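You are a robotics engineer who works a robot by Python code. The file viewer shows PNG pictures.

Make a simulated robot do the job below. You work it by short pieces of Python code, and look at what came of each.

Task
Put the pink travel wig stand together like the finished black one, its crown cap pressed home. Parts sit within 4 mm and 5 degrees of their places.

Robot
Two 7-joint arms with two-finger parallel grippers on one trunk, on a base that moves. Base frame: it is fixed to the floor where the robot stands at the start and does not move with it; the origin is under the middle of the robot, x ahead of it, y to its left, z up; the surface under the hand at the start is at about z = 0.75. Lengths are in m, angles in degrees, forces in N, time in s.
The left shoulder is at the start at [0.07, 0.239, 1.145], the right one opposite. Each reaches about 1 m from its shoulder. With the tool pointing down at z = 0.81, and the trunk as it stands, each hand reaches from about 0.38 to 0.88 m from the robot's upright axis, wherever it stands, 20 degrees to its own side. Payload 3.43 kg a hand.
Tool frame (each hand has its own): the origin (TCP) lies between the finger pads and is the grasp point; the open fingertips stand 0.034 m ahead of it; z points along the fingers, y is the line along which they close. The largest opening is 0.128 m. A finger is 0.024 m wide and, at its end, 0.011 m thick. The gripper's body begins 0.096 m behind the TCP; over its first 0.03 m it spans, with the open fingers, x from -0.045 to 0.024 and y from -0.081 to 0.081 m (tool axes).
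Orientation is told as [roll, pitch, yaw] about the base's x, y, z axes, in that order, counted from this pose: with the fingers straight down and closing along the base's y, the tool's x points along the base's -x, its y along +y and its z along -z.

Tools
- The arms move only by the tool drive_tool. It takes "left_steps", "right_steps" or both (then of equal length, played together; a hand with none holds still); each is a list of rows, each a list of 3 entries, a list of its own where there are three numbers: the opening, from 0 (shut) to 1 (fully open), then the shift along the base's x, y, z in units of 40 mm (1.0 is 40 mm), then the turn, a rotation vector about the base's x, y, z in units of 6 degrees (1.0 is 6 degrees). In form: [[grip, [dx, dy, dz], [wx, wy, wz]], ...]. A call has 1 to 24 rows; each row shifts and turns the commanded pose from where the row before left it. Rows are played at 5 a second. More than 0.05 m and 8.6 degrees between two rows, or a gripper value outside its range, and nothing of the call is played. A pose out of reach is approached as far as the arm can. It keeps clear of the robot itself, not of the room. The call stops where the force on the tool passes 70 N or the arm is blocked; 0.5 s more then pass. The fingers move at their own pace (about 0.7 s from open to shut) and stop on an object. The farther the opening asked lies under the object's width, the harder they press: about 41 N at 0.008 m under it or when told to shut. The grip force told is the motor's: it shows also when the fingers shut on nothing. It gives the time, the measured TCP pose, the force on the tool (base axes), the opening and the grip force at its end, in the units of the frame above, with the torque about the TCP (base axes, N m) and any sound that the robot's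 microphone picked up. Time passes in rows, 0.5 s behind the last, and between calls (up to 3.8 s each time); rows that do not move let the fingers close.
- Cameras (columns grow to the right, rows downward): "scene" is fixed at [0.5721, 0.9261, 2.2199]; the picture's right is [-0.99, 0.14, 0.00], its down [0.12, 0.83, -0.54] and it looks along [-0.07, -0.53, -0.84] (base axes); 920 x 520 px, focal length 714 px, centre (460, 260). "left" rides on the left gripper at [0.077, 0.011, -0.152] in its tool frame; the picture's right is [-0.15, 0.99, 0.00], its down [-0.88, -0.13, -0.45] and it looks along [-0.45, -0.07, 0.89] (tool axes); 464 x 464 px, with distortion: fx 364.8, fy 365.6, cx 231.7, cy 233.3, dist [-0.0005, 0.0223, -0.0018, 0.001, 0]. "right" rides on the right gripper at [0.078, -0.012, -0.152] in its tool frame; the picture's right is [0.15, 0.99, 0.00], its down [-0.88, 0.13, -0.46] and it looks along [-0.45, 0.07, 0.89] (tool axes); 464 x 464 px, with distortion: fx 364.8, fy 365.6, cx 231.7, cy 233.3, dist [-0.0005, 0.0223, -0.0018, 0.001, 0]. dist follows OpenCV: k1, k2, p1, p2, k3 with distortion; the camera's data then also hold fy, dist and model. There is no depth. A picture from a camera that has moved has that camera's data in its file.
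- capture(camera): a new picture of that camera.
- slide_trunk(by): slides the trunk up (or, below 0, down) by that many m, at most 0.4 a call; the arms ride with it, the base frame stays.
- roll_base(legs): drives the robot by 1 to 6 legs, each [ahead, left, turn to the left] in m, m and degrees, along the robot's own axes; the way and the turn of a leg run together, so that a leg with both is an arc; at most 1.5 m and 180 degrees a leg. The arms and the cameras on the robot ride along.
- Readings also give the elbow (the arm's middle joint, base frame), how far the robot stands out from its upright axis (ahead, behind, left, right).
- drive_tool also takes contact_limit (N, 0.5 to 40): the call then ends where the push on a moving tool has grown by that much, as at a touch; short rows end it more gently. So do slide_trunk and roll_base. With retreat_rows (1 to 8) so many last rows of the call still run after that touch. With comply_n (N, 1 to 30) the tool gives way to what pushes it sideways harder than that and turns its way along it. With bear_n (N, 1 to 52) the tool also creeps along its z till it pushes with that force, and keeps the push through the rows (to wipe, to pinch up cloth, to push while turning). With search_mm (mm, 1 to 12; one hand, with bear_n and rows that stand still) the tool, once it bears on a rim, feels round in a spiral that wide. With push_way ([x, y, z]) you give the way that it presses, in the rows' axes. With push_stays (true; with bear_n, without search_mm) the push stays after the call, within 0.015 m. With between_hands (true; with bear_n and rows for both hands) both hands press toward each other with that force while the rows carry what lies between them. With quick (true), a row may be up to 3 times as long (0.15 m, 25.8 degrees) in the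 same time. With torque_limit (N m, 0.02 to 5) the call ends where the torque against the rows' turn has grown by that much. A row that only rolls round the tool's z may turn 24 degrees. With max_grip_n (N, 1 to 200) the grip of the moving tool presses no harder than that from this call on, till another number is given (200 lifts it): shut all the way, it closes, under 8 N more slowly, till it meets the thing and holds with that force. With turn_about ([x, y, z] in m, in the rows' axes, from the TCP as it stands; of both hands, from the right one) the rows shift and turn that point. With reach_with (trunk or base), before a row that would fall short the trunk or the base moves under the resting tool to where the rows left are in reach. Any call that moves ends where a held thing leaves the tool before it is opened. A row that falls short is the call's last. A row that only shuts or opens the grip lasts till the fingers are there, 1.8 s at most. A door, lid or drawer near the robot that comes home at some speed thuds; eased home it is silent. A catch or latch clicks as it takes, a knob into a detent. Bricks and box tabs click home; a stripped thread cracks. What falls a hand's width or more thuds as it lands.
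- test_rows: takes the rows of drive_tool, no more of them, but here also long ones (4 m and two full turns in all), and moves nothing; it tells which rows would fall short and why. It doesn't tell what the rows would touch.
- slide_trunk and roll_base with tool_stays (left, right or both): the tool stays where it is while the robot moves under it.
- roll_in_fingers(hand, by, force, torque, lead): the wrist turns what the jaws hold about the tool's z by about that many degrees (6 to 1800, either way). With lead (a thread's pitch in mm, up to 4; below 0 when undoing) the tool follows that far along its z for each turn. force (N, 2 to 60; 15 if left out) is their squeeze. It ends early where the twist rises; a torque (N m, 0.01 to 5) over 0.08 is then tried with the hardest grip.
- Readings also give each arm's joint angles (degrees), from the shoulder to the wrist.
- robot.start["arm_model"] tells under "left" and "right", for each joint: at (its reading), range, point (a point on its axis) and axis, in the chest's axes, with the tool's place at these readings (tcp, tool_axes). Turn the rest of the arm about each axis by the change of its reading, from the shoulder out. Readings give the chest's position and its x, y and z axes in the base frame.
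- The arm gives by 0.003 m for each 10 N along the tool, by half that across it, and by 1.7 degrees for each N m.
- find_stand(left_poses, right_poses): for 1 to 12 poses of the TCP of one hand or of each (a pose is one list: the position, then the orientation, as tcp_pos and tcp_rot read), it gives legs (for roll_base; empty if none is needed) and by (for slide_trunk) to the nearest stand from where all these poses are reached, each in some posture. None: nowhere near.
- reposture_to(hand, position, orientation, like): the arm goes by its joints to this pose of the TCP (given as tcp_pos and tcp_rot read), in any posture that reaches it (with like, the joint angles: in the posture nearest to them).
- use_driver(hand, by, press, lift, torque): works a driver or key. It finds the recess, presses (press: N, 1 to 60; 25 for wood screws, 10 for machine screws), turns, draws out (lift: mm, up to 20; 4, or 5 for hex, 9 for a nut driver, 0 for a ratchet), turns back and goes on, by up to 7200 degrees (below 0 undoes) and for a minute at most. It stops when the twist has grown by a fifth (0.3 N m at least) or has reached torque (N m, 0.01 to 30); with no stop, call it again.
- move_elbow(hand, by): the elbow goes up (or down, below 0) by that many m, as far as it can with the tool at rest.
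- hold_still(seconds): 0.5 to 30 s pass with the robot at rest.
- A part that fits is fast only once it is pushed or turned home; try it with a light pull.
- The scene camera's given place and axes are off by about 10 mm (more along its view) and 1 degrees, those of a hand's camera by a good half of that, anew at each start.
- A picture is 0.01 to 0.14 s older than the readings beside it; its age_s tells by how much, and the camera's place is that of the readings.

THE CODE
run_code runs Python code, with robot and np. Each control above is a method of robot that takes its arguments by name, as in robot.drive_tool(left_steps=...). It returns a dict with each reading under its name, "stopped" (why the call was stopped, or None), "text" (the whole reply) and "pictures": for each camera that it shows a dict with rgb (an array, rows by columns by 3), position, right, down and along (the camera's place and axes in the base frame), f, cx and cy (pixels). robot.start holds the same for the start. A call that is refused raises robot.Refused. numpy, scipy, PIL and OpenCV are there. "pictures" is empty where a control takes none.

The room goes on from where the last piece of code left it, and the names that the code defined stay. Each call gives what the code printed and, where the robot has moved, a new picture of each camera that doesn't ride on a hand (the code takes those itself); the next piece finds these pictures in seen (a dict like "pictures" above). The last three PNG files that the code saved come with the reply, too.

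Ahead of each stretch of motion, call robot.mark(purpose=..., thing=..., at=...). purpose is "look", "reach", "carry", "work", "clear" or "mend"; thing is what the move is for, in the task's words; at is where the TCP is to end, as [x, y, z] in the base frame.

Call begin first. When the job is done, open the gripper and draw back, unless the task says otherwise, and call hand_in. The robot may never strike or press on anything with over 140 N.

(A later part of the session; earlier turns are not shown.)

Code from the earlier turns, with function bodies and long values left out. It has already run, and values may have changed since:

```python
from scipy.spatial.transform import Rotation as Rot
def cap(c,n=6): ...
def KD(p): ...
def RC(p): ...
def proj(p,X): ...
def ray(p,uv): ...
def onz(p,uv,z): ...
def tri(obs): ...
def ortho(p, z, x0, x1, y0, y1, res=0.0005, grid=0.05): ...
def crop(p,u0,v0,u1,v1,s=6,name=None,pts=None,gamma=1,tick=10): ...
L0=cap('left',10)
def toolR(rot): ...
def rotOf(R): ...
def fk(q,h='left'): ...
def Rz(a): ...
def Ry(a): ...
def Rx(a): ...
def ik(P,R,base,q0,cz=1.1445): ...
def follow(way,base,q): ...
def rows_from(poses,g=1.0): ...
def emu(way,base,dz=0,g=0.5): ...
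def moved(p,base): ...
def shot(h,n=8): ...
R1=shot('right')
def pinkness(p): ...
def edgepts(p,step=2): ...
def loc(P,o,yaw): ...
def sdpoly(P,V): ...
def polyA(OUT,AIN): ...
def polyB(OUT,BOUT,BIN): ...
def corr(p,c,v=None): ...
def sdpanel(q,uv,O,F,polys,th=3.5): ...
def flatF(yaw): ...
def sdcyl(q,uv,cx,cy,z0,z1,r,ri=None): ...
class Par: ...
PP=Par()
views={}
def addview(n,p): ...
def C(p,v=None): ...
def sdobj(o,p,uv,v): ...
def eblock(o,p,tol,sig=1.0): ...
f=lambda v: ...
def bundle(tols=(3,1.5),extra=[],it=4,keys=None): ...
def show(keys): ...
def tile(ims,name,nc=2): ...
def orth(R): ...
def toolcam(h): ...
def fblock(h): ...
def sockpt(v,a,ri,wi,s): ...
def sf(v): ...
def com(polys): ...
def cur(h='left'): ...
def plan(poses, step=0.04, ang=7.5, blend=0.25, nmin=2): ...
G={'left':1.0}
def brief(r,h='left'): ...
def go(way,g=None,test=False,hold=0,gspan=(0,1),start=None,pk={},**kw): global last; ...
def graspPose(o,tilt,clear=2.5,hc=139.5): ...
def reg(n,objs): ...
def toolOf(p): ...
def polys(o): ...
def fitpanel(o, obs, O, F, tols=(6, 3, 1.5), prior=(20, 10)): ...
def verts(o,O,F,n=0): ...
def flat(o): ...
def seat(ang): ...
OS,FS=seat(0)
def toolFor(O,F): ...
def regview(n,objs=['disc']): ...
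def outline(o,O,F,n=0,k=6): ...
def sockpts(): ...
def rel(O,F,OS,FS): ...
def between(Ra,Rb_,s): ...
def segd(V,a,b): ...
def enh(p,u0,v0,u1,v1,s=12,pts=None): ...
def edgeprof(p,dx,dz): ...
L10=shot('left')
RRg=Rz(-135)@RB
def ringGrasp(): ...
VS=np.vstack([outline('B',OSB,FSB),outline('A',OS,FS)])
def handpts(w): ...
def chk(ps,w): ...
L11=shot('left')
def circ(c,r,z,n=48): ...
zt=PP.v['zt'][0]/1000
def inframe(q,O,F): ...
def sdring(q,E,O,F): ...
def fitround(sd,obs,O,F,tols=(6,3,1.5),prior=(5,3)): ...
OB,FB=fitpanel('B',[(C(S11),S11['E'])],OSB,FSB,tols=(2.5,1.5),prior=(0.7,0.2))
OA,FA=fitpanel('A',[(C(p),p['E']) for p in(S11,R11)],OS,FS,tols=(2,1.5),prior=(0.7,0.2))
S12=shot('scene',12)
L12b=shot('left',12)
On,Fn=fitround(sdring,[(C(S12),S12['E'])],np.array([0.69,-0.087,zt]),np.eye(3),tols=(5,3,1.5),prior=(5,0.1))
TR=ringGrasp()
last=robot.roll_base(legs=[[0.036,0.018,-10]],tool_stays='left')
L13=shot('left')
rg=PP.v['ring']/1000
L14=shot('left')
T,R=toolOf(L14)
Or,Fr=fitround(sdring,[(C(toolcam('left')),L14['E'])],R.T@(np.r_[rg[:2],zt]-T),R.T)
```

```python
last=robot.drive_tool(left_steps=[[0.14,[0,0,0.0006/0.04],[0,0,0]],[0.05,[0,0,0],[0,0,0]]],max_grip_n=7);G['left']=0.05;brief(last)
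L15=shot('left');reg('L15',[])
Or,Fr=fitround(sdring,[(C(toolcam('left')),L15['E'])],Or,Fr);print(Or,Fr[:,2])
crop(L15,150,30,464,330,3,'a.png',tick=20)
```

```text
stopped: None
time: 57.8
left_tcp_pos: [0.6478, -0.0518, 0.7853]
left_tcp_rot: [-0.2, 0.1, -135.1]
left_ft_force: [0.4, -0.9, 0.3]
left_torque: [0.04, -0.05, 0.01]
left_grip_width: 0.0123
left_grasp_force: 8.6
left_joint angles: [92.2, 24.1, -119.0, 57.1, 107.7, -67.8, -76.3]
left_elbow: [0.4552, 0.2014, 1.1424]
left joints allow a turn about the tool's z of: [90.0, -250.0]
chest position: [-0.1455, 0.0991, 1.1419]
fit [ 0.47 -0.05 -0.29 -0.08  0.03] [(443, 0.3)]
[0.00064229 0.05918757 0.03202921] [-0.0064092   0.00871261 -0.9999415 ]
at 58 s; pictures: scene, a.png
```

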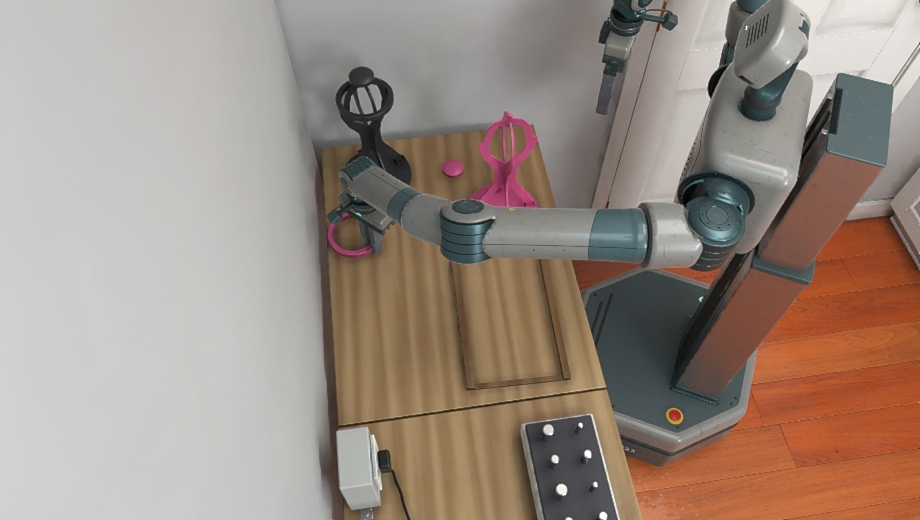

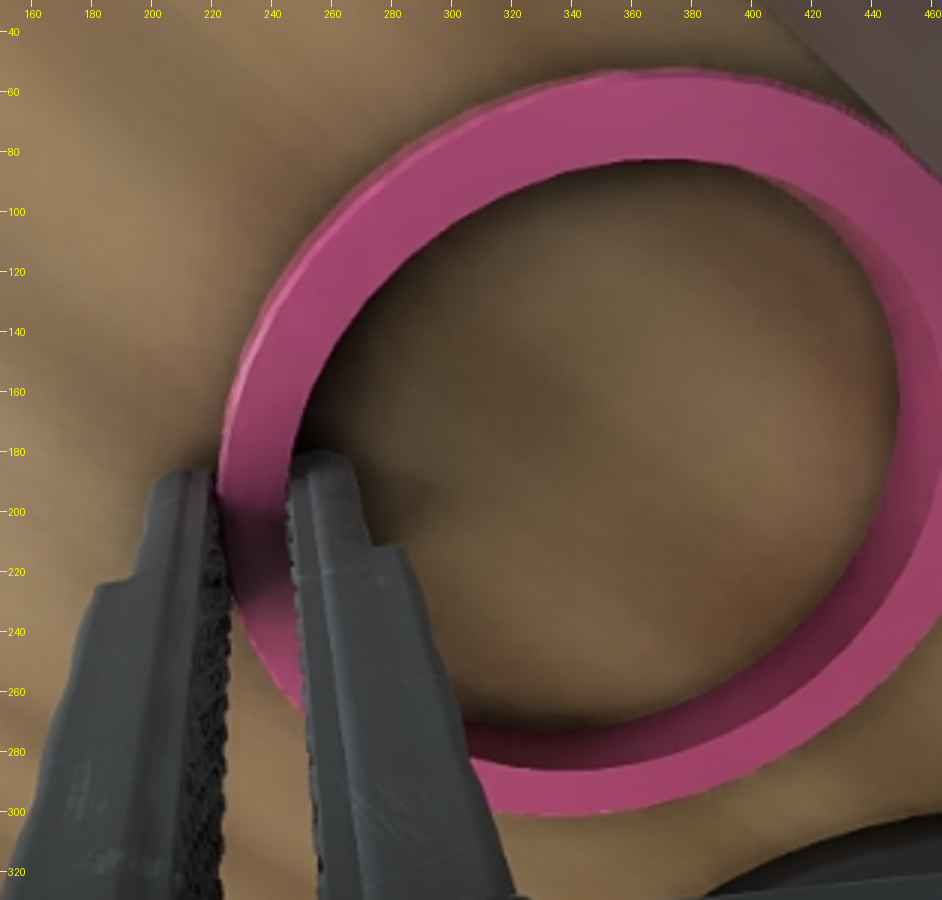

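```python
AX=np.array([0.3184,-0.1107]);ZS=OS[2]+0.0008
def ringTool(z,Or,Fr):
    n=RRg@Fr[:,2];ax=np.cross(n,[0,0,1]);R=Rot.from_rotvec(ax).as_matrix()@RRg
    return np.r_[AX,z]-R@Or,R
TP,RP=ringTool(ZS+0.262,Or,Fr);print(TP)
robot.mark(purpose="carry",thing="pink ring",at=TP.tolist())
T,R=cur()
go([(T+[-0.002,0,0.012],RRg),(T+[-0.015,0.003,0.04],RRg)],pk=dict(step=0.018))
L16=shot('left');reg('L16',[])
Or,Fr=fitround(sdring,[(C(toolcam('left')),L16['E'])],Or,Fr);print(Or,Fr[:,2])
crop(L16,150,30,464,330,3,'a.png',tick=20)
way=[(np.array([0.53,-0.04,1.08]),RRg),(np.array([0.44,-0.05,1.165]),RRg),(np.r_[TP[:2],1.155],RRg)]
ps=go(way,test=True,pk=dict(step=0.032));chk(ps,0.012)
print([round(np.linalg.norm(circ(P_+R_@Or,0.066,(P_+R_@Or)[2])[:,None]-np.vstack([VS,[*AX,1.101]])[None],axis=2).min(),3) for P_,R_ in ps])
```

```text
[ 0.27604215 -0.06896249  1.05118881]
stopped: None
time: 59.6
left_tcp_pos: [0.6324, -0.0505, 0.8242]
left_tcp_rot: [0.4, 0.0, -135.1]
left_ft_force: [-0.3, -0.6, -0.3]
left_torque: [-0.05, 0.0, -0.01]
left_grip_width: 0.0123
left_grasp_force: 8.4
left_joint angles: [96.4, 27.2, -118.2, 65.1, 106.4, -69.4, -71.7]
left_elbow: [0.454, 0.2249, 1.1684]
left joints allow a turn about the tool's z of: [100.0, -250.0]
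chest position: [-0.1454, 0.0992, 1.1419]
fit [ 0.02  0.13 -0.01 -0.15 -0.06] [(478, 0.26)]
[0.00074833 0.059109   0.03203756] [-0.00530255  0.00621501 -0.99996663]
19 rows: every row is in reach
[ 0.632 -0.05   0.825] stand 0.187 fore 0.248 upper 0.312 [  95.   27. -117.   63.  106.  -70.  -73.] [0.45 0.22 1.17]
[ 0.626 -0.049  0.839] stand 0.179 fore 0.248 upper 0.319 [  96.   28. -117.   65.  106.  -71.  -71.] [0.45 0.23 1.17]
[ 0.614 -0.048  0.868] stand 0.166 fore 0.250 upper 0.332 [  99.   29. -116.   69.  105.  -73.  -69.] [0.45 0.24 1.19]
[ 0.603 -0.047  0.897] stand 0.156 fore 0.253 upper 0.344 [ 102.   30. -115.   73.  106.  -75.  -67.] [0.45 0.25 1.21]
[ 0.591 -0.046  0.927] stand 0.148 fore 0.257 upper 0.354 [ 104.   31. -114.   76.  106.  -77.  -65.] [0.45 0.26 1.23]
[ 0.58  -0.045  0.956] stand 0.143 fore 0.261 upper 0.363 [ 106.   32. -113.   78.  107.  -80.  -63.] [0.45 0.26 1.24]
[ 0.568 -0.044  0.985] stand 0.145 fore 0.269 upper 0.371 [ 109.   32. -112.   80.  108.  -82.  -62.] [0.44 0.27 1.26]
[ 0.556 -0.043  1.014] stand 0.148 fore 0.278 upper 0.378 [ 111.   33. -111.   82.  109.  -84.  -60.] [0.44 0.27 1.27]
[ 0.545 -0.041  1.043] stand 0.154 fore 0.290 upper 0.384 [ 114.   33. -109.   83.  110.  -87.  -59.] [0.43 0.28 1.29]
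[ 0.531 -0.041  1.071] stand 0.146 fore 0.302 upper 0.389 [ 116.   33. -108.   84.  112.  -89.  -58.] [0.43 0.28 1.3 ]
[ 0.513 -0.042  1.095] stand 0.136 fore 0.311 upper 0.394 [ 118.   33. -107.   86.  113.  -91.  -56.] [0.42 0.28 1.31]
[ 0.491 -0.044  1.117] stand 0.127 fore 0.318 upper 0.398 [ 120.   33. -106.   88.  115.  -92.  -53.] [0.42 0.28 1.33]
[ 0.468 -0.047  1.139] stand 0.116 fore 0.327 upper 0.402 [ 122.   32. -105.   90.  117.  -93.  -50.] [0.41 0.28 1.34]
[ 0.444 -0.05   1.156] stand 0.107 fore 0.335 upper 0.406 [ 124.   32. -104.   92.  119.  -94.  -47.] [0.4  0.28 1.35]
[ 0.416 -0.053  1.163] stand 0.092 fore 0.332 upper 0.408 [ 125.   31. -103.   96.  121.  -93.  -43.] [0.4  0.28 1.36]
[ 0.385 -0.056  1.162] stand 0.073 fore 0.323 upper 0.409 [ 126.   30. -102.  100.  122.  -92.  -39.] [0.39 0.28 1.37]
[ 0.354 -0.06   1.16 ] stand 0.056 fore 0.315 upper 0.409 [ 127.   30. -102.  104.  123.  -90.  -34.] [0.39 0.28 1.38]
[ 0.323 -0.064  1.158] stand 0.044 fore 0.311 upper 0.409 [ 128.   28. -101.  107.  124.  -89.  -30.] [0.39 0.27 1.38]
[ 0.292 -0.067  1.156] stand 0.046 fore 0.310 upper 0.408 [129.  27. -99. 110. 126. -87. -25.] [0.38 0.26 1.39]
[ 0.276 -0.069  1.155] stand 0.048 fore 0.310 upper 0.407 [129.  26. -99. 112. 126. -86. -23.] [0.38 0.25 1.39]
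[np.float64(0.213), np.float64(0.209), np.float64(0.204), np.float64(0.204), np.float64(0.207), np.float64(0.189), np.float64(0.168), np.float64(0.151), np.float64(0.138), np.float64(0.127), np.float64(0.116), np.float64(0.107), np.float64(0.095), np.float64(0.086), np.float64(0.07), np.float64(0.052), np.float64(0.029), np.float64(0.031), np.float64(0.052), np.float64(0.058)]
at 60 s; pictures: scene, a.png
```

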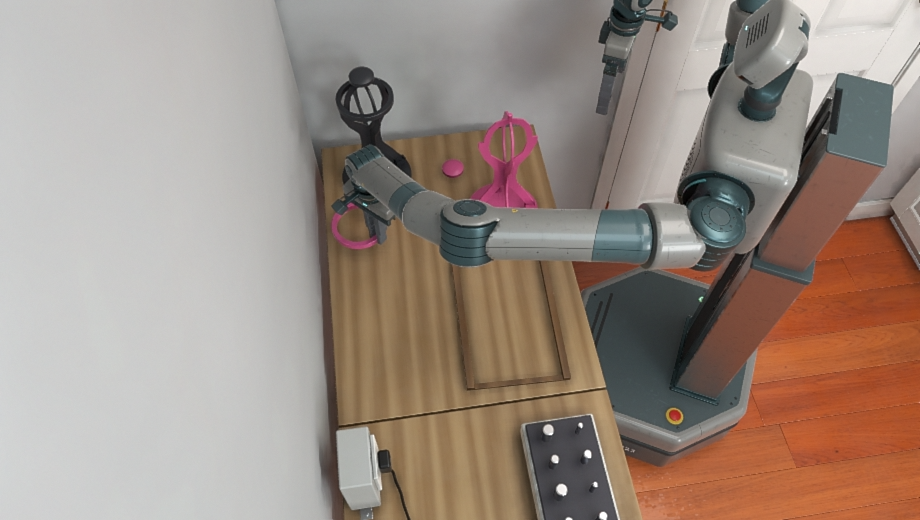

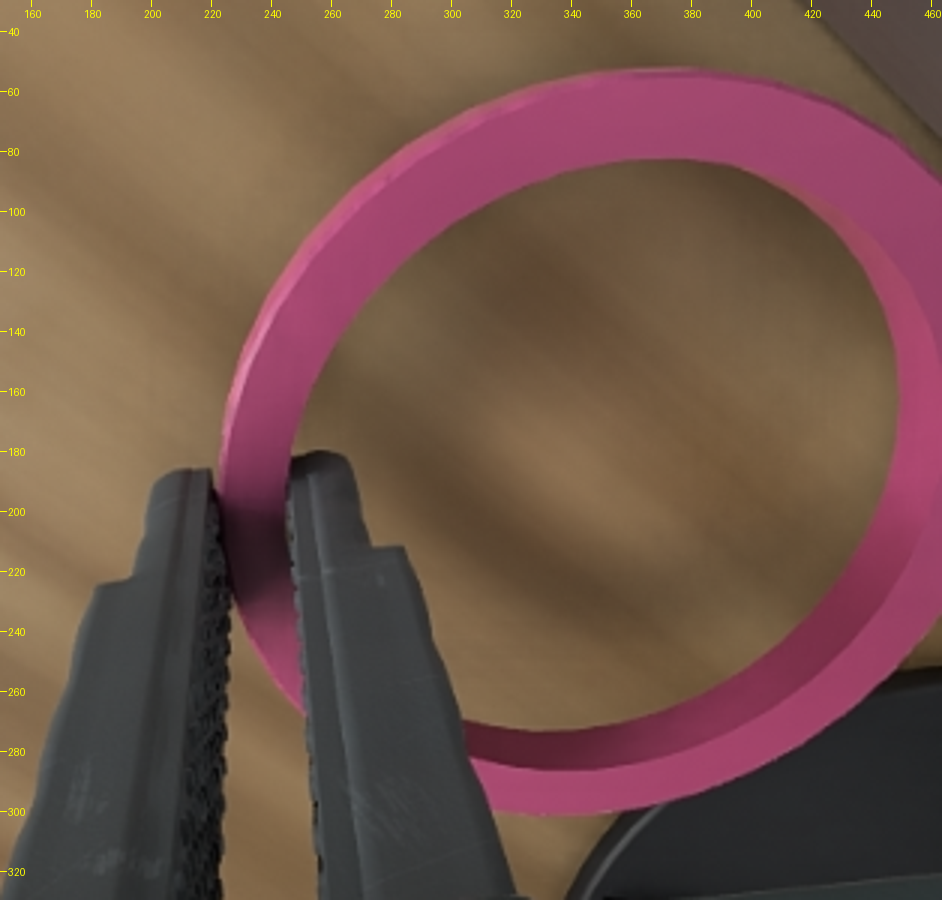

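```python
way=[(np.array([0.53,-0.04,1.08]),RRg),(np.array([0.44,-0.05,1.168]),RRg),(np.r_[TP[:2]+[0.008,0],1.165],RRg),(np.r_[TP[:2],1.125],RRg)]
ps=go(way,test=True,pk=dict(step=0.032))
print([float(round(np.linalg.norm(circ(P_+R_@Or,0.054,(P_+R_@Or)[2])[:,None]-np.vstack([VS,[*AX,1.101]])[None],axis=2).min(),3)) for P_,R_ in ps])
go(way,pk=dict(step=0.032))
L17=shot('left');S17=shot('scene');R17=shot('right');reg('L17',[]);reg('S17',[]);reg('R17',[])
T,R=toolOf(L17);print(T+R@Or,R@Fr[:,2])
P=np.vstack([outline('B',OB,FB),outline('A',OA,FA)])
crop(L17,164,20,464,340,4,'a.png',tick=20,pts=proj(C(L17),P));crop(S17,440,70,560,250,6,'c.png')
crop(L17,164,20,464,340,4,'b.png',tick=20)
```

```text
20 rows: every row is in reach
[0.225, 0.221, 0.215, 0.214, 0.218, 0.199, 0.179, 0.162, 0.15, 0.138, 0.127, 0.118, 0.106, 0.097, 0.081, 0.063, 0.041, 0.034, 0.044, 0.038, 0.028]
stopped: None
time: 64.2
left_tcp_pos: [0.2764, -0.0709, 1.1253]
left_tcp_rot: [-0.4, -0.1, -134.6]
left_ft_force: [-0.5, 0.2, -0.4]
left_torque: [0.03, 0.06, -0.01]
left_grip_width: 0.0123
left_grasp_force: 8.2
left_joint angles: [134.0, 24.3, -107.4, 114.7, 128.0, -77.9, -24.9]
left_elbow: [0.3595, 0.2542, 1.4123]
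left joints allow a turn about the tool's z of: [160.0, -230.0]
chest position: [-0.1467, 0.0978, 1.1415]
[ 0.31773571 -0.11107429  1.09296785] [ 0.00607604 -0.0114839   0.9999156 ]
at 64 s; pictures: scene, a.png, c.png, b.png
```

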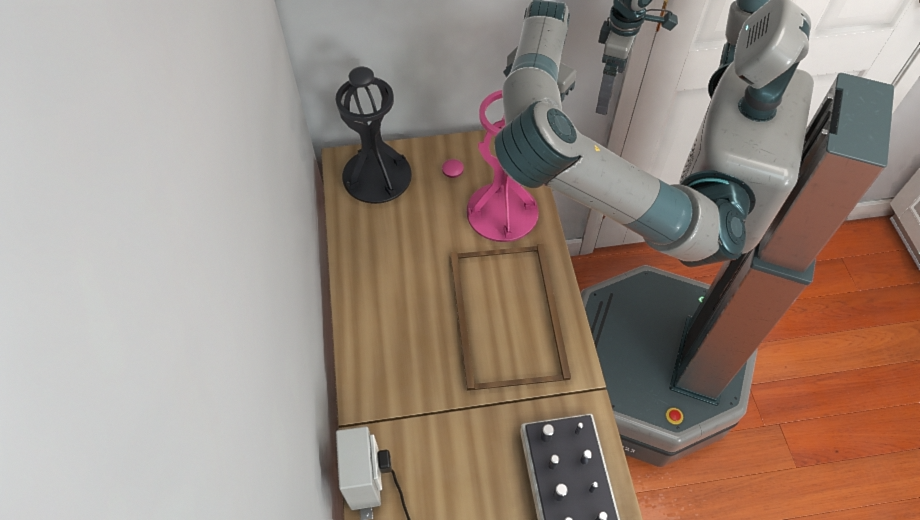

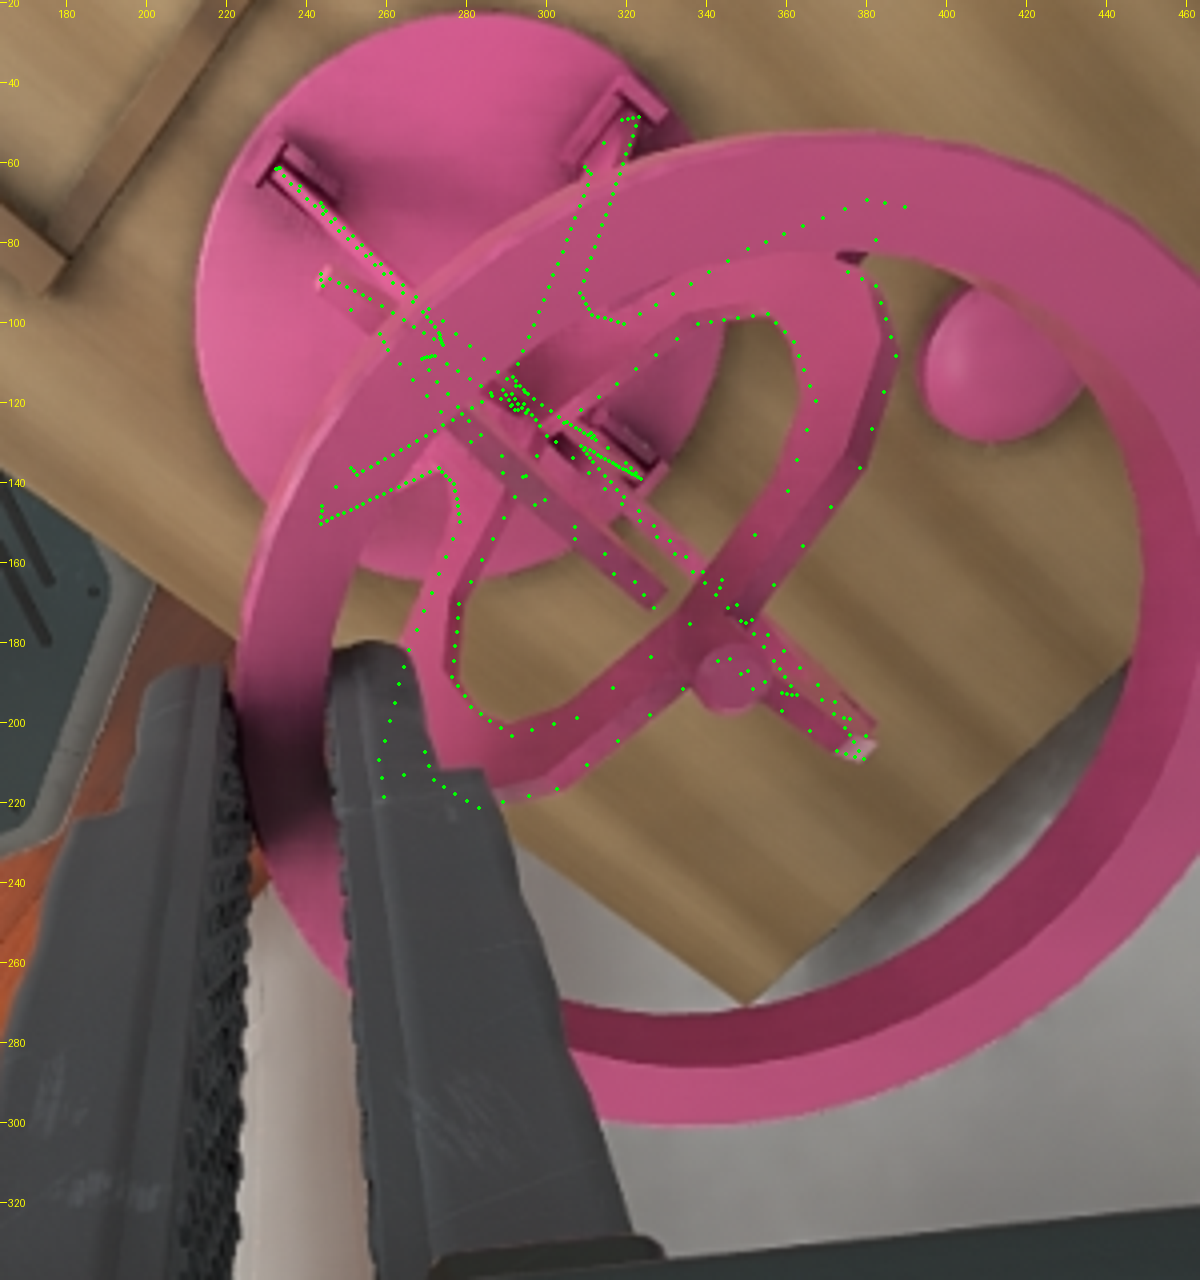

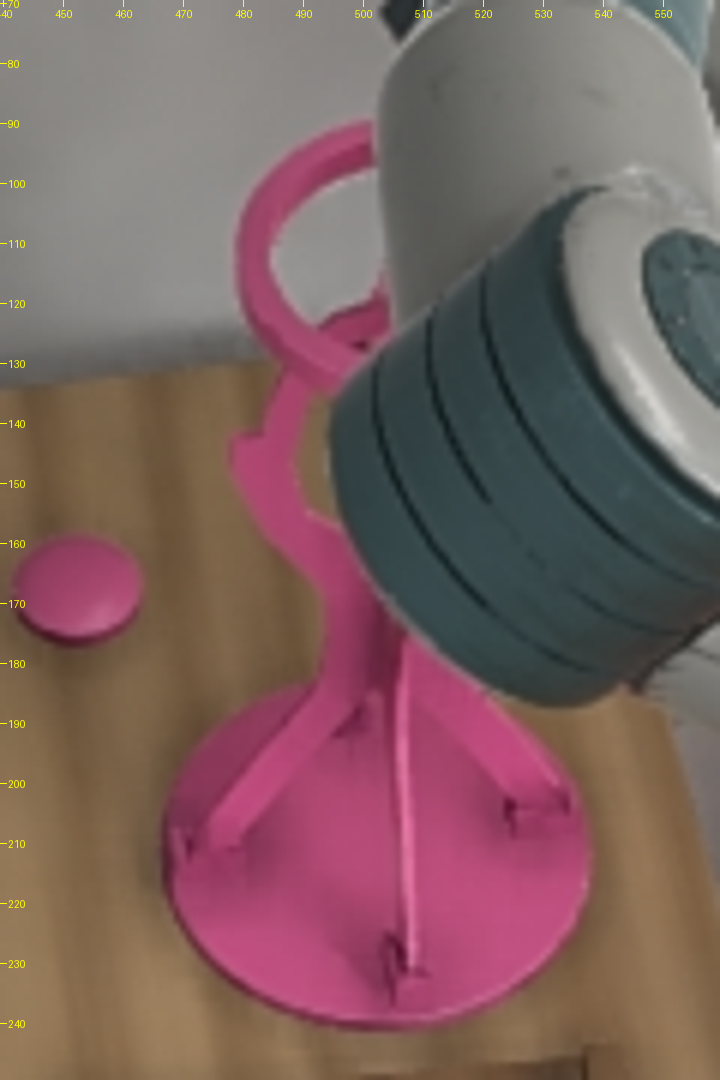

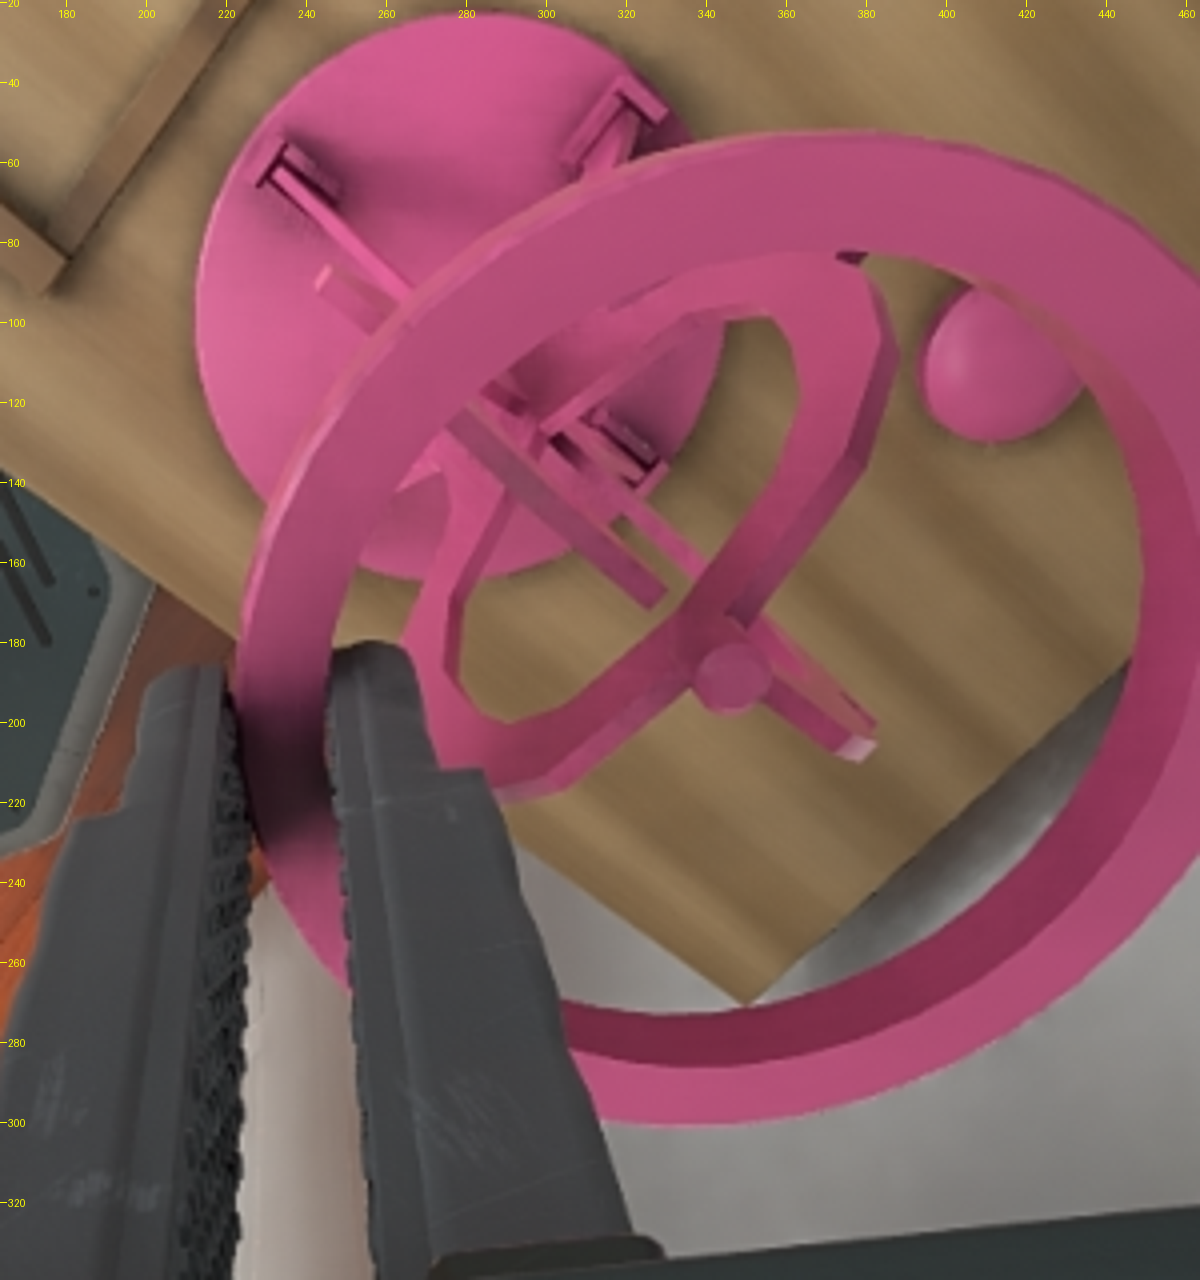

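```python
O,F=flat('B');pg=(onz(C(L0),[(307.5,173),(316.5,172.6),(312,173.3),(312,159)],O[2])-O)@F*1000;print('peg',pg.round(1))
regview('L17',['disc']);T,R=toolOf(L17)
HP=pg[2,1]/1000
peg=onz(C(L17),[(346.3,189)],ZS+HP)[0];print(peg,T+R@Or,R@Fr[:,2])
tipA=onz(C(L17),[(327.8,169.5)],ZS+0.3265)[0];print(tipA)
AX=peg[:2].copy()
Fr0=Fr.copy();Fr=orth(Fr+RRg.T)   # it was gripped lying level
TP,RP=ringTool(ZS+0.262,Or,Fr);print(TP,T)
r=go([(TP+[0,0,0.05],RP),(TP+[0,0,0.02],RP)],start=(T,R),pk=dict(step=0.012))
L18=shot('left');regview('L18',['disc'])
Or2,Fr2=fitround(sdring,[(C(toolcam('left')),L18['E'])],Or,Fr0,tols=(2,1.2));print(Or2,Fr2[:,2])
T,R=toolOf(L18);print(T+R@Or,R@Fr[:,2])
crop(L18,164,20,464,340,4,'a.png',tick=20,pts=proj(C(L18),np.vstack([P,peg])))
```

```text
peg [[ 5.200e+00  3.394e+02  0.000e+00]
 [-4.900e+00  3.400e+02  0.000e+00]
 [ 1.000e-01  3.403e+02  0.000e+00]
 [ 1.000e-01  3.239e+02  0.000e+00]]
L17 [ 1.31 -0.62 -0.01 -0.01  0.03  0.05] [(151, np.float64(0.31))]
[ 0.3190784  -0.10924413  1.09797029] [ 0.31785035 -0.11096417  1.09273961] [ 0.00574193 -0.01198396  0.9999117 ]
[ 0.31955331 -0.09972616  1.08417303]
[ 0.27674258 -0.06784682  1.05152863] [ 0.27541927 -0.07009759  1.12514894]
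stopped: None
time: 65.8
left_tcp_pos: [0.277, -0.0683, 1.0723]
left_tcp_rot: [0.2, -0.2, -135.1]
left_ft_force: [-0.6, -0.2, 0.3]
left_torque: [0.0, 0.02, -0.03]
left_grip_width: 0.0123
left_grasp_force: 8.0
left_joint angles: [130.5, 24.4, -110.3, 119.5, 122.0, -72.2, -21.9]
left_elbow: [0.3789, 0.2434, 1.3925]
left joints allow a turn about the tool's z of: [160.0, -230.0]
chest position: [-0.1467, 0.0977, 1.1412]
L18 [ 0.61  0.03 -0.12 -0.03 -0.04  0.06] [(157, np.float64(0.27))]
fit [ 0.08  0.12 -0.13 -0.06  0.03] [(292, 0.26)]
[0.00089331 0.05907882 0.0321646 ] [-0.0041901   0.0058318  -0.99997422]
[ 0.31936594 -0.10932796  1.03998106] [-9.81363702e-04  6.79358455e-04  9.99999288e-01]
at 66 s; pictures: scene, a.png
```

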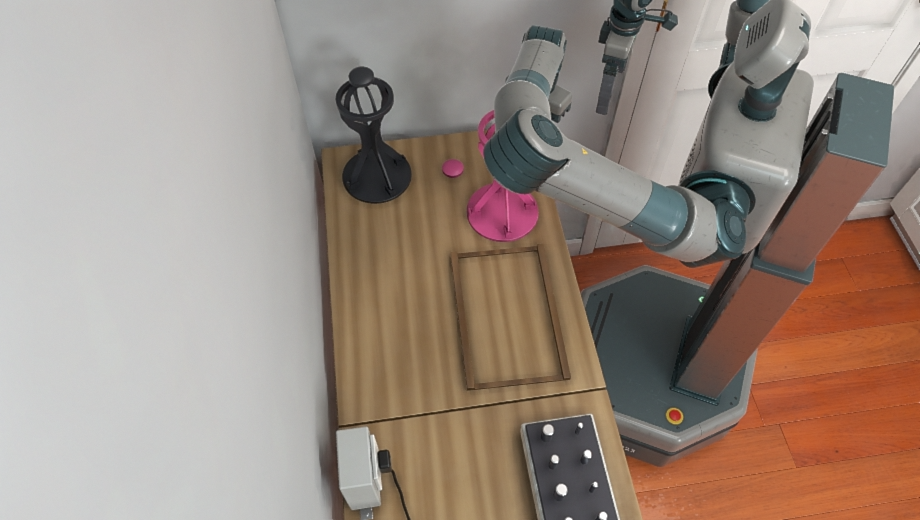

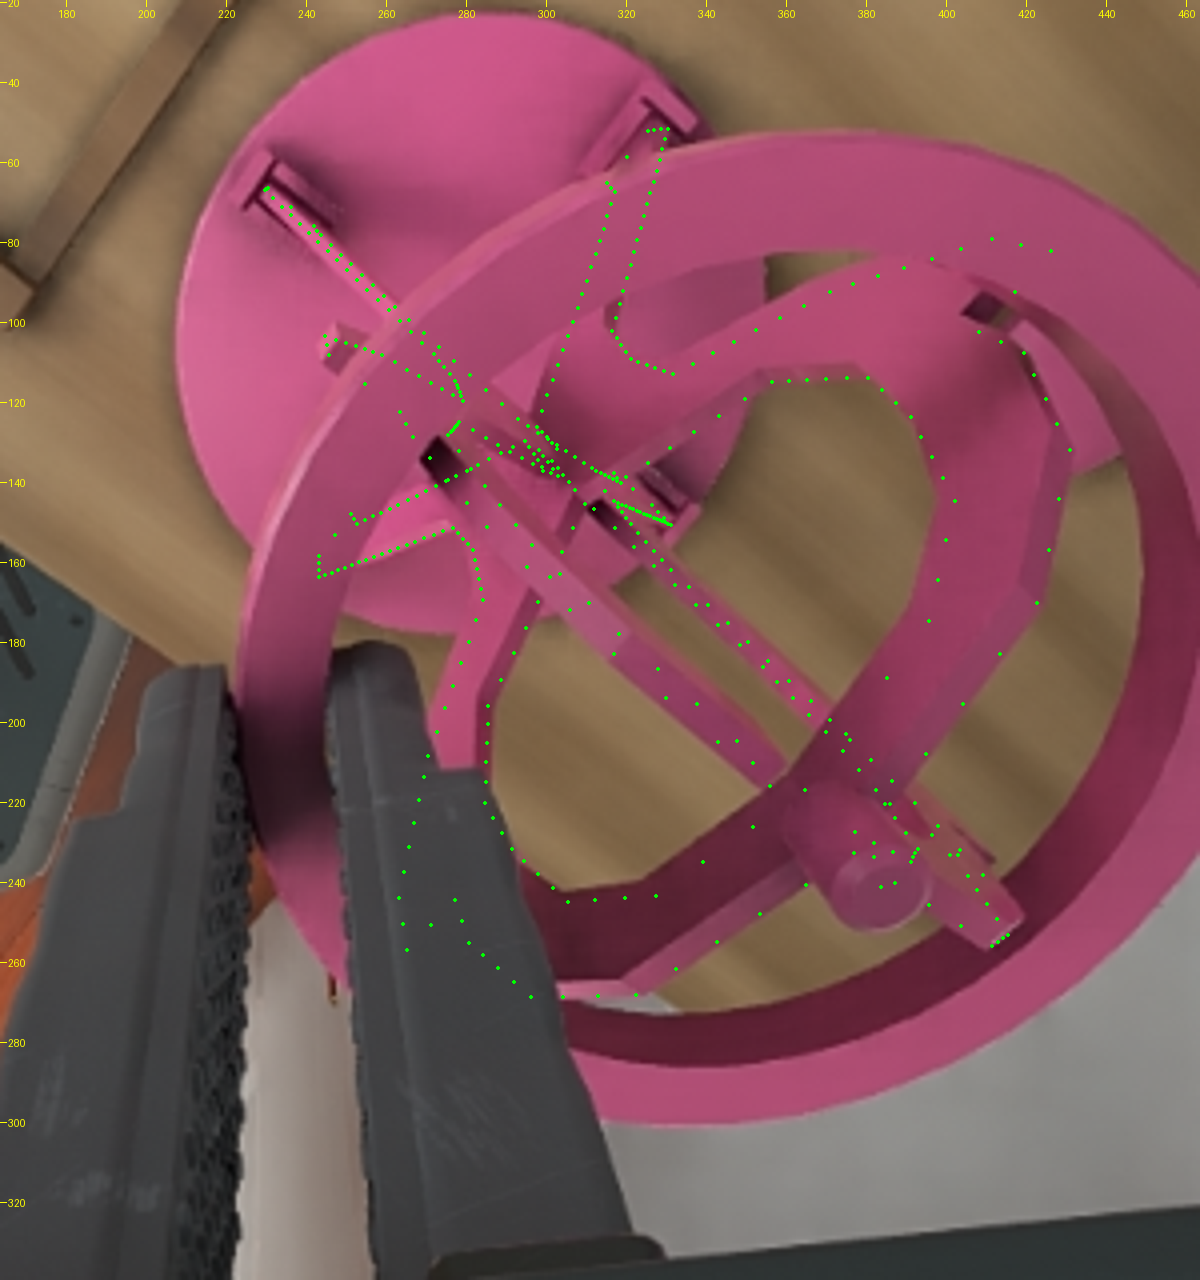

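```python
print(tri([(C(L17),(346.3,189)),(C(L18),(383.2,241.6))]))
r=go([(T+[-0.0004,-0.0003,-0.005],R),(T+[-0.0004,-0.0003,-0.0215],R)],start=(T,R),pk=dict(step=0.003),contact_limit=2.5,hold=2)
L19=shot('left');regview('L19',['disc']);S19=shot('scene');reg('S19',[])
Or2,Fr2=fitround(sdring,[(C(toolcam('left')),L19['E'])],Or,Fr0,tols=(5,2,1.2));print(Or2,Fr2[:,2])
T,R=toolOf(L19);print(T+R@Or2,R@Fr2[:,2],ZS+0.262)
crop(L19,164,20,464,340,4,'a.png',tick=20,pts=proj(C(L19),peg))
```

```text
(array([ 0.31894043, -0.10924376,  1.09790371]), [array([-0.2,  0.2]), array([ 0.3, -0.2])])
stopped: stopped in row 9 (left hand): the force on the tool changed by as much as was asked; the commanded pose now lies on the row's line, as far along as the tool got
time: 68.2
left_tcp_pos: [0.276, -0.0675, 1.0548]
left_tcp_rot: [0.2, -0.2, -135.1]
left_ft_force: [0.7, -0.5, -0.7]
left_torque: [0.04, 0.02, -0.01]
left_grip_width: 0.0123
left_grasp_force: 8.8
left_joint angles: [129.6, 24.0, -111.7, 120.7, 120.2, -70.2, -20.8]
left_elbow: [0.3767, 0.2409, 1.3912]
left joints allow a turn about the tool's z of: [160.0, -230.0]
chest position: [-0.1475, 0.0989, 1.1413]
stopped in row 9 (left hand): the force on the tool changed by as much as was asked; the commanded pose now lies on the row's line, as far along as the tool got
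L19 [ 0.28  0.64  0.69  0.03 -0.02  0.03] [(161, np.float64(0.29))]
fit [ 0.18  0.22  0.42  0.28 -0.71] [(212, 0.31)]
[0.00102388 0.05908406 0.03162078] [-1.75970067e-02  9.41845840e-04 -9.99844717e-01]
[ 0.31920699 -0.10875225  1.02243356] [-0.01282147 -0.00752623  0.99988948] 1.0196730280508568
at 68 s; pictures: scene, a.png
```

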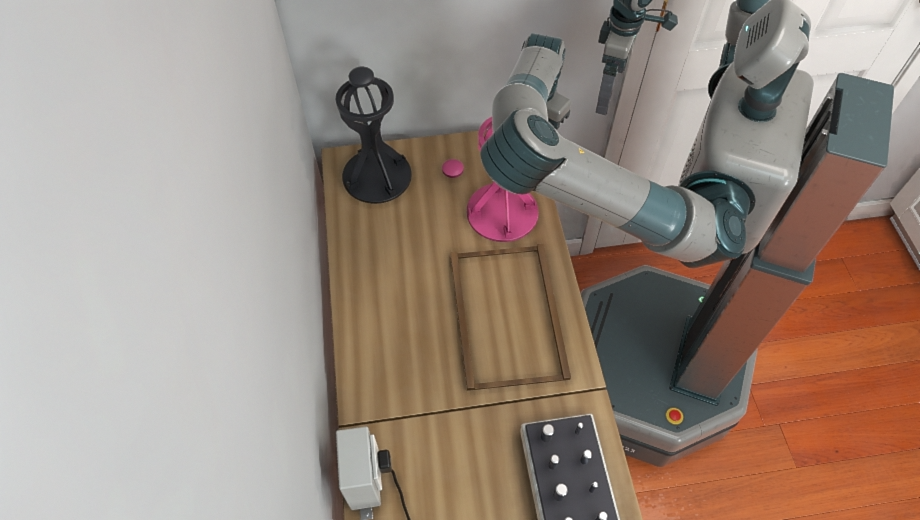

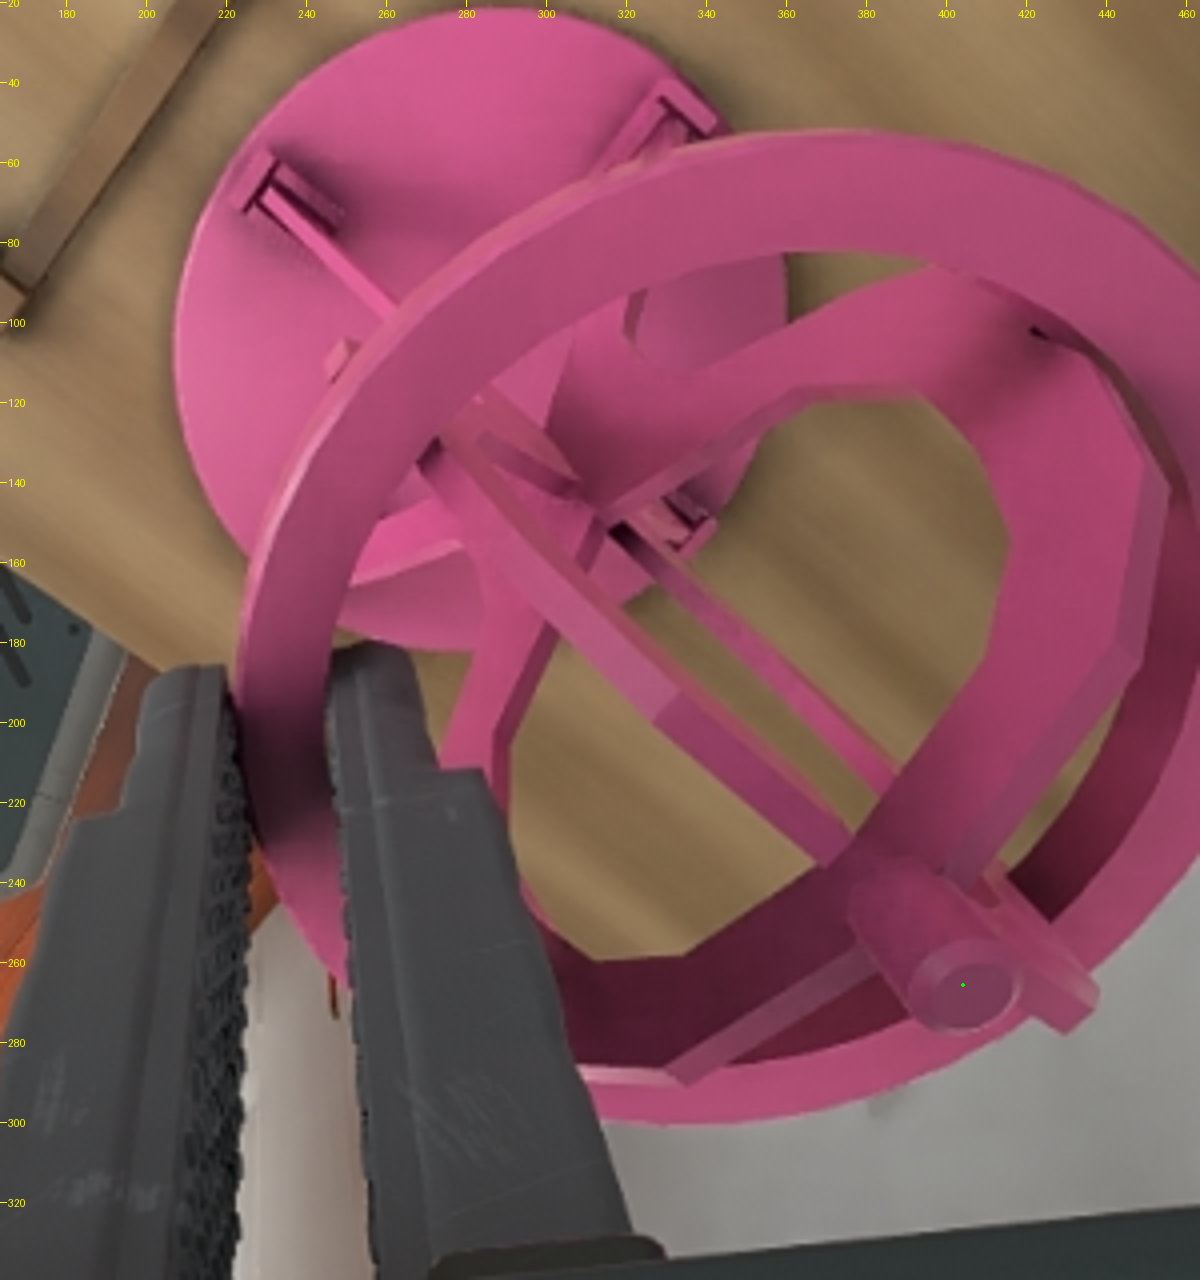

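```python
r=go([(T+[-0.0002,-0.0005,-0.003],R)],start=(T,R),pk=dict(step=0.0015),contact_limit=5,hold=3)
L20=shot('left');regview('L20',['disc'])
Or2,Fr2=fitround(sdring,[(C(toolcam('left')),L20['E'])],Or,Fr0,tols=(5,2,1.2));print(Or2,Fr2[:,2])
T,R=toolOf(L20);print(T+R@Or2,R@Fr2[:,2],ZS+0.262)
crop(L20,164,20,464,340,4,'a.png',tick=20,pts=proj(C(L20),peg))
tile([crop(L10,315,0,380,65,9,gamma=0.7),crop(R1,166,295,231,360,9,gamma=0.7),crop(S19,432,148,474,190,14,gamma=0.7),crop(L17,380,78,445,143,9,gamma=0.7)],'b.png')
```

```text
stopped: stopped in row 5 (left hand): the force on the tool changed by as much as was asked; the commanded pose now lies on the row's line, as far along as the tool got
time: 69.7
left_tcp_pos: [0.2773, -0.0684, 1.0546]
left_tcp_rot: [0.2, -0.2, -135.1]
left_ft_force: [-0.8, -0.1, 0.4]
left_torque: [0.03, 0.01, -0.02]
left_grip_width: 0.0123
left_grasp_force: 8.4
left_joint angles: [129.5, 23.9, -111.6, 120.6, 120.1, -70.2, -20.8]
left_elbow: [0.3829, 0.2416, 1.387]
left joints allow a turn about the tool's z of: [160.0, -230.0]
chest position: [-0.1475, 0.0989, 1.1413]
stopped in row 5 (left hand): the force on the tool changed by as much as was asked; the commanded pose now lies on the row's line, as far along as the tool got
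L20 [ 1.19 -0.6  -0.23 -0.04 -0.11  0.01] [(160, np.float64(0.27))]
fit [ 0.22  0.25  0.66  0.15 -0.84] [(209, 0.28)]
[0.00107463 0.05908963 0.03137188] [-0.01751072 -0.00225739 -0.99984413]
[ 0.3190766  -0.10955089  1.02258484] [-0.01484334 -0.0057541   0.99987327] 1.0196730280508568
at 70 s; pictures: scene, a.png, b.png
```

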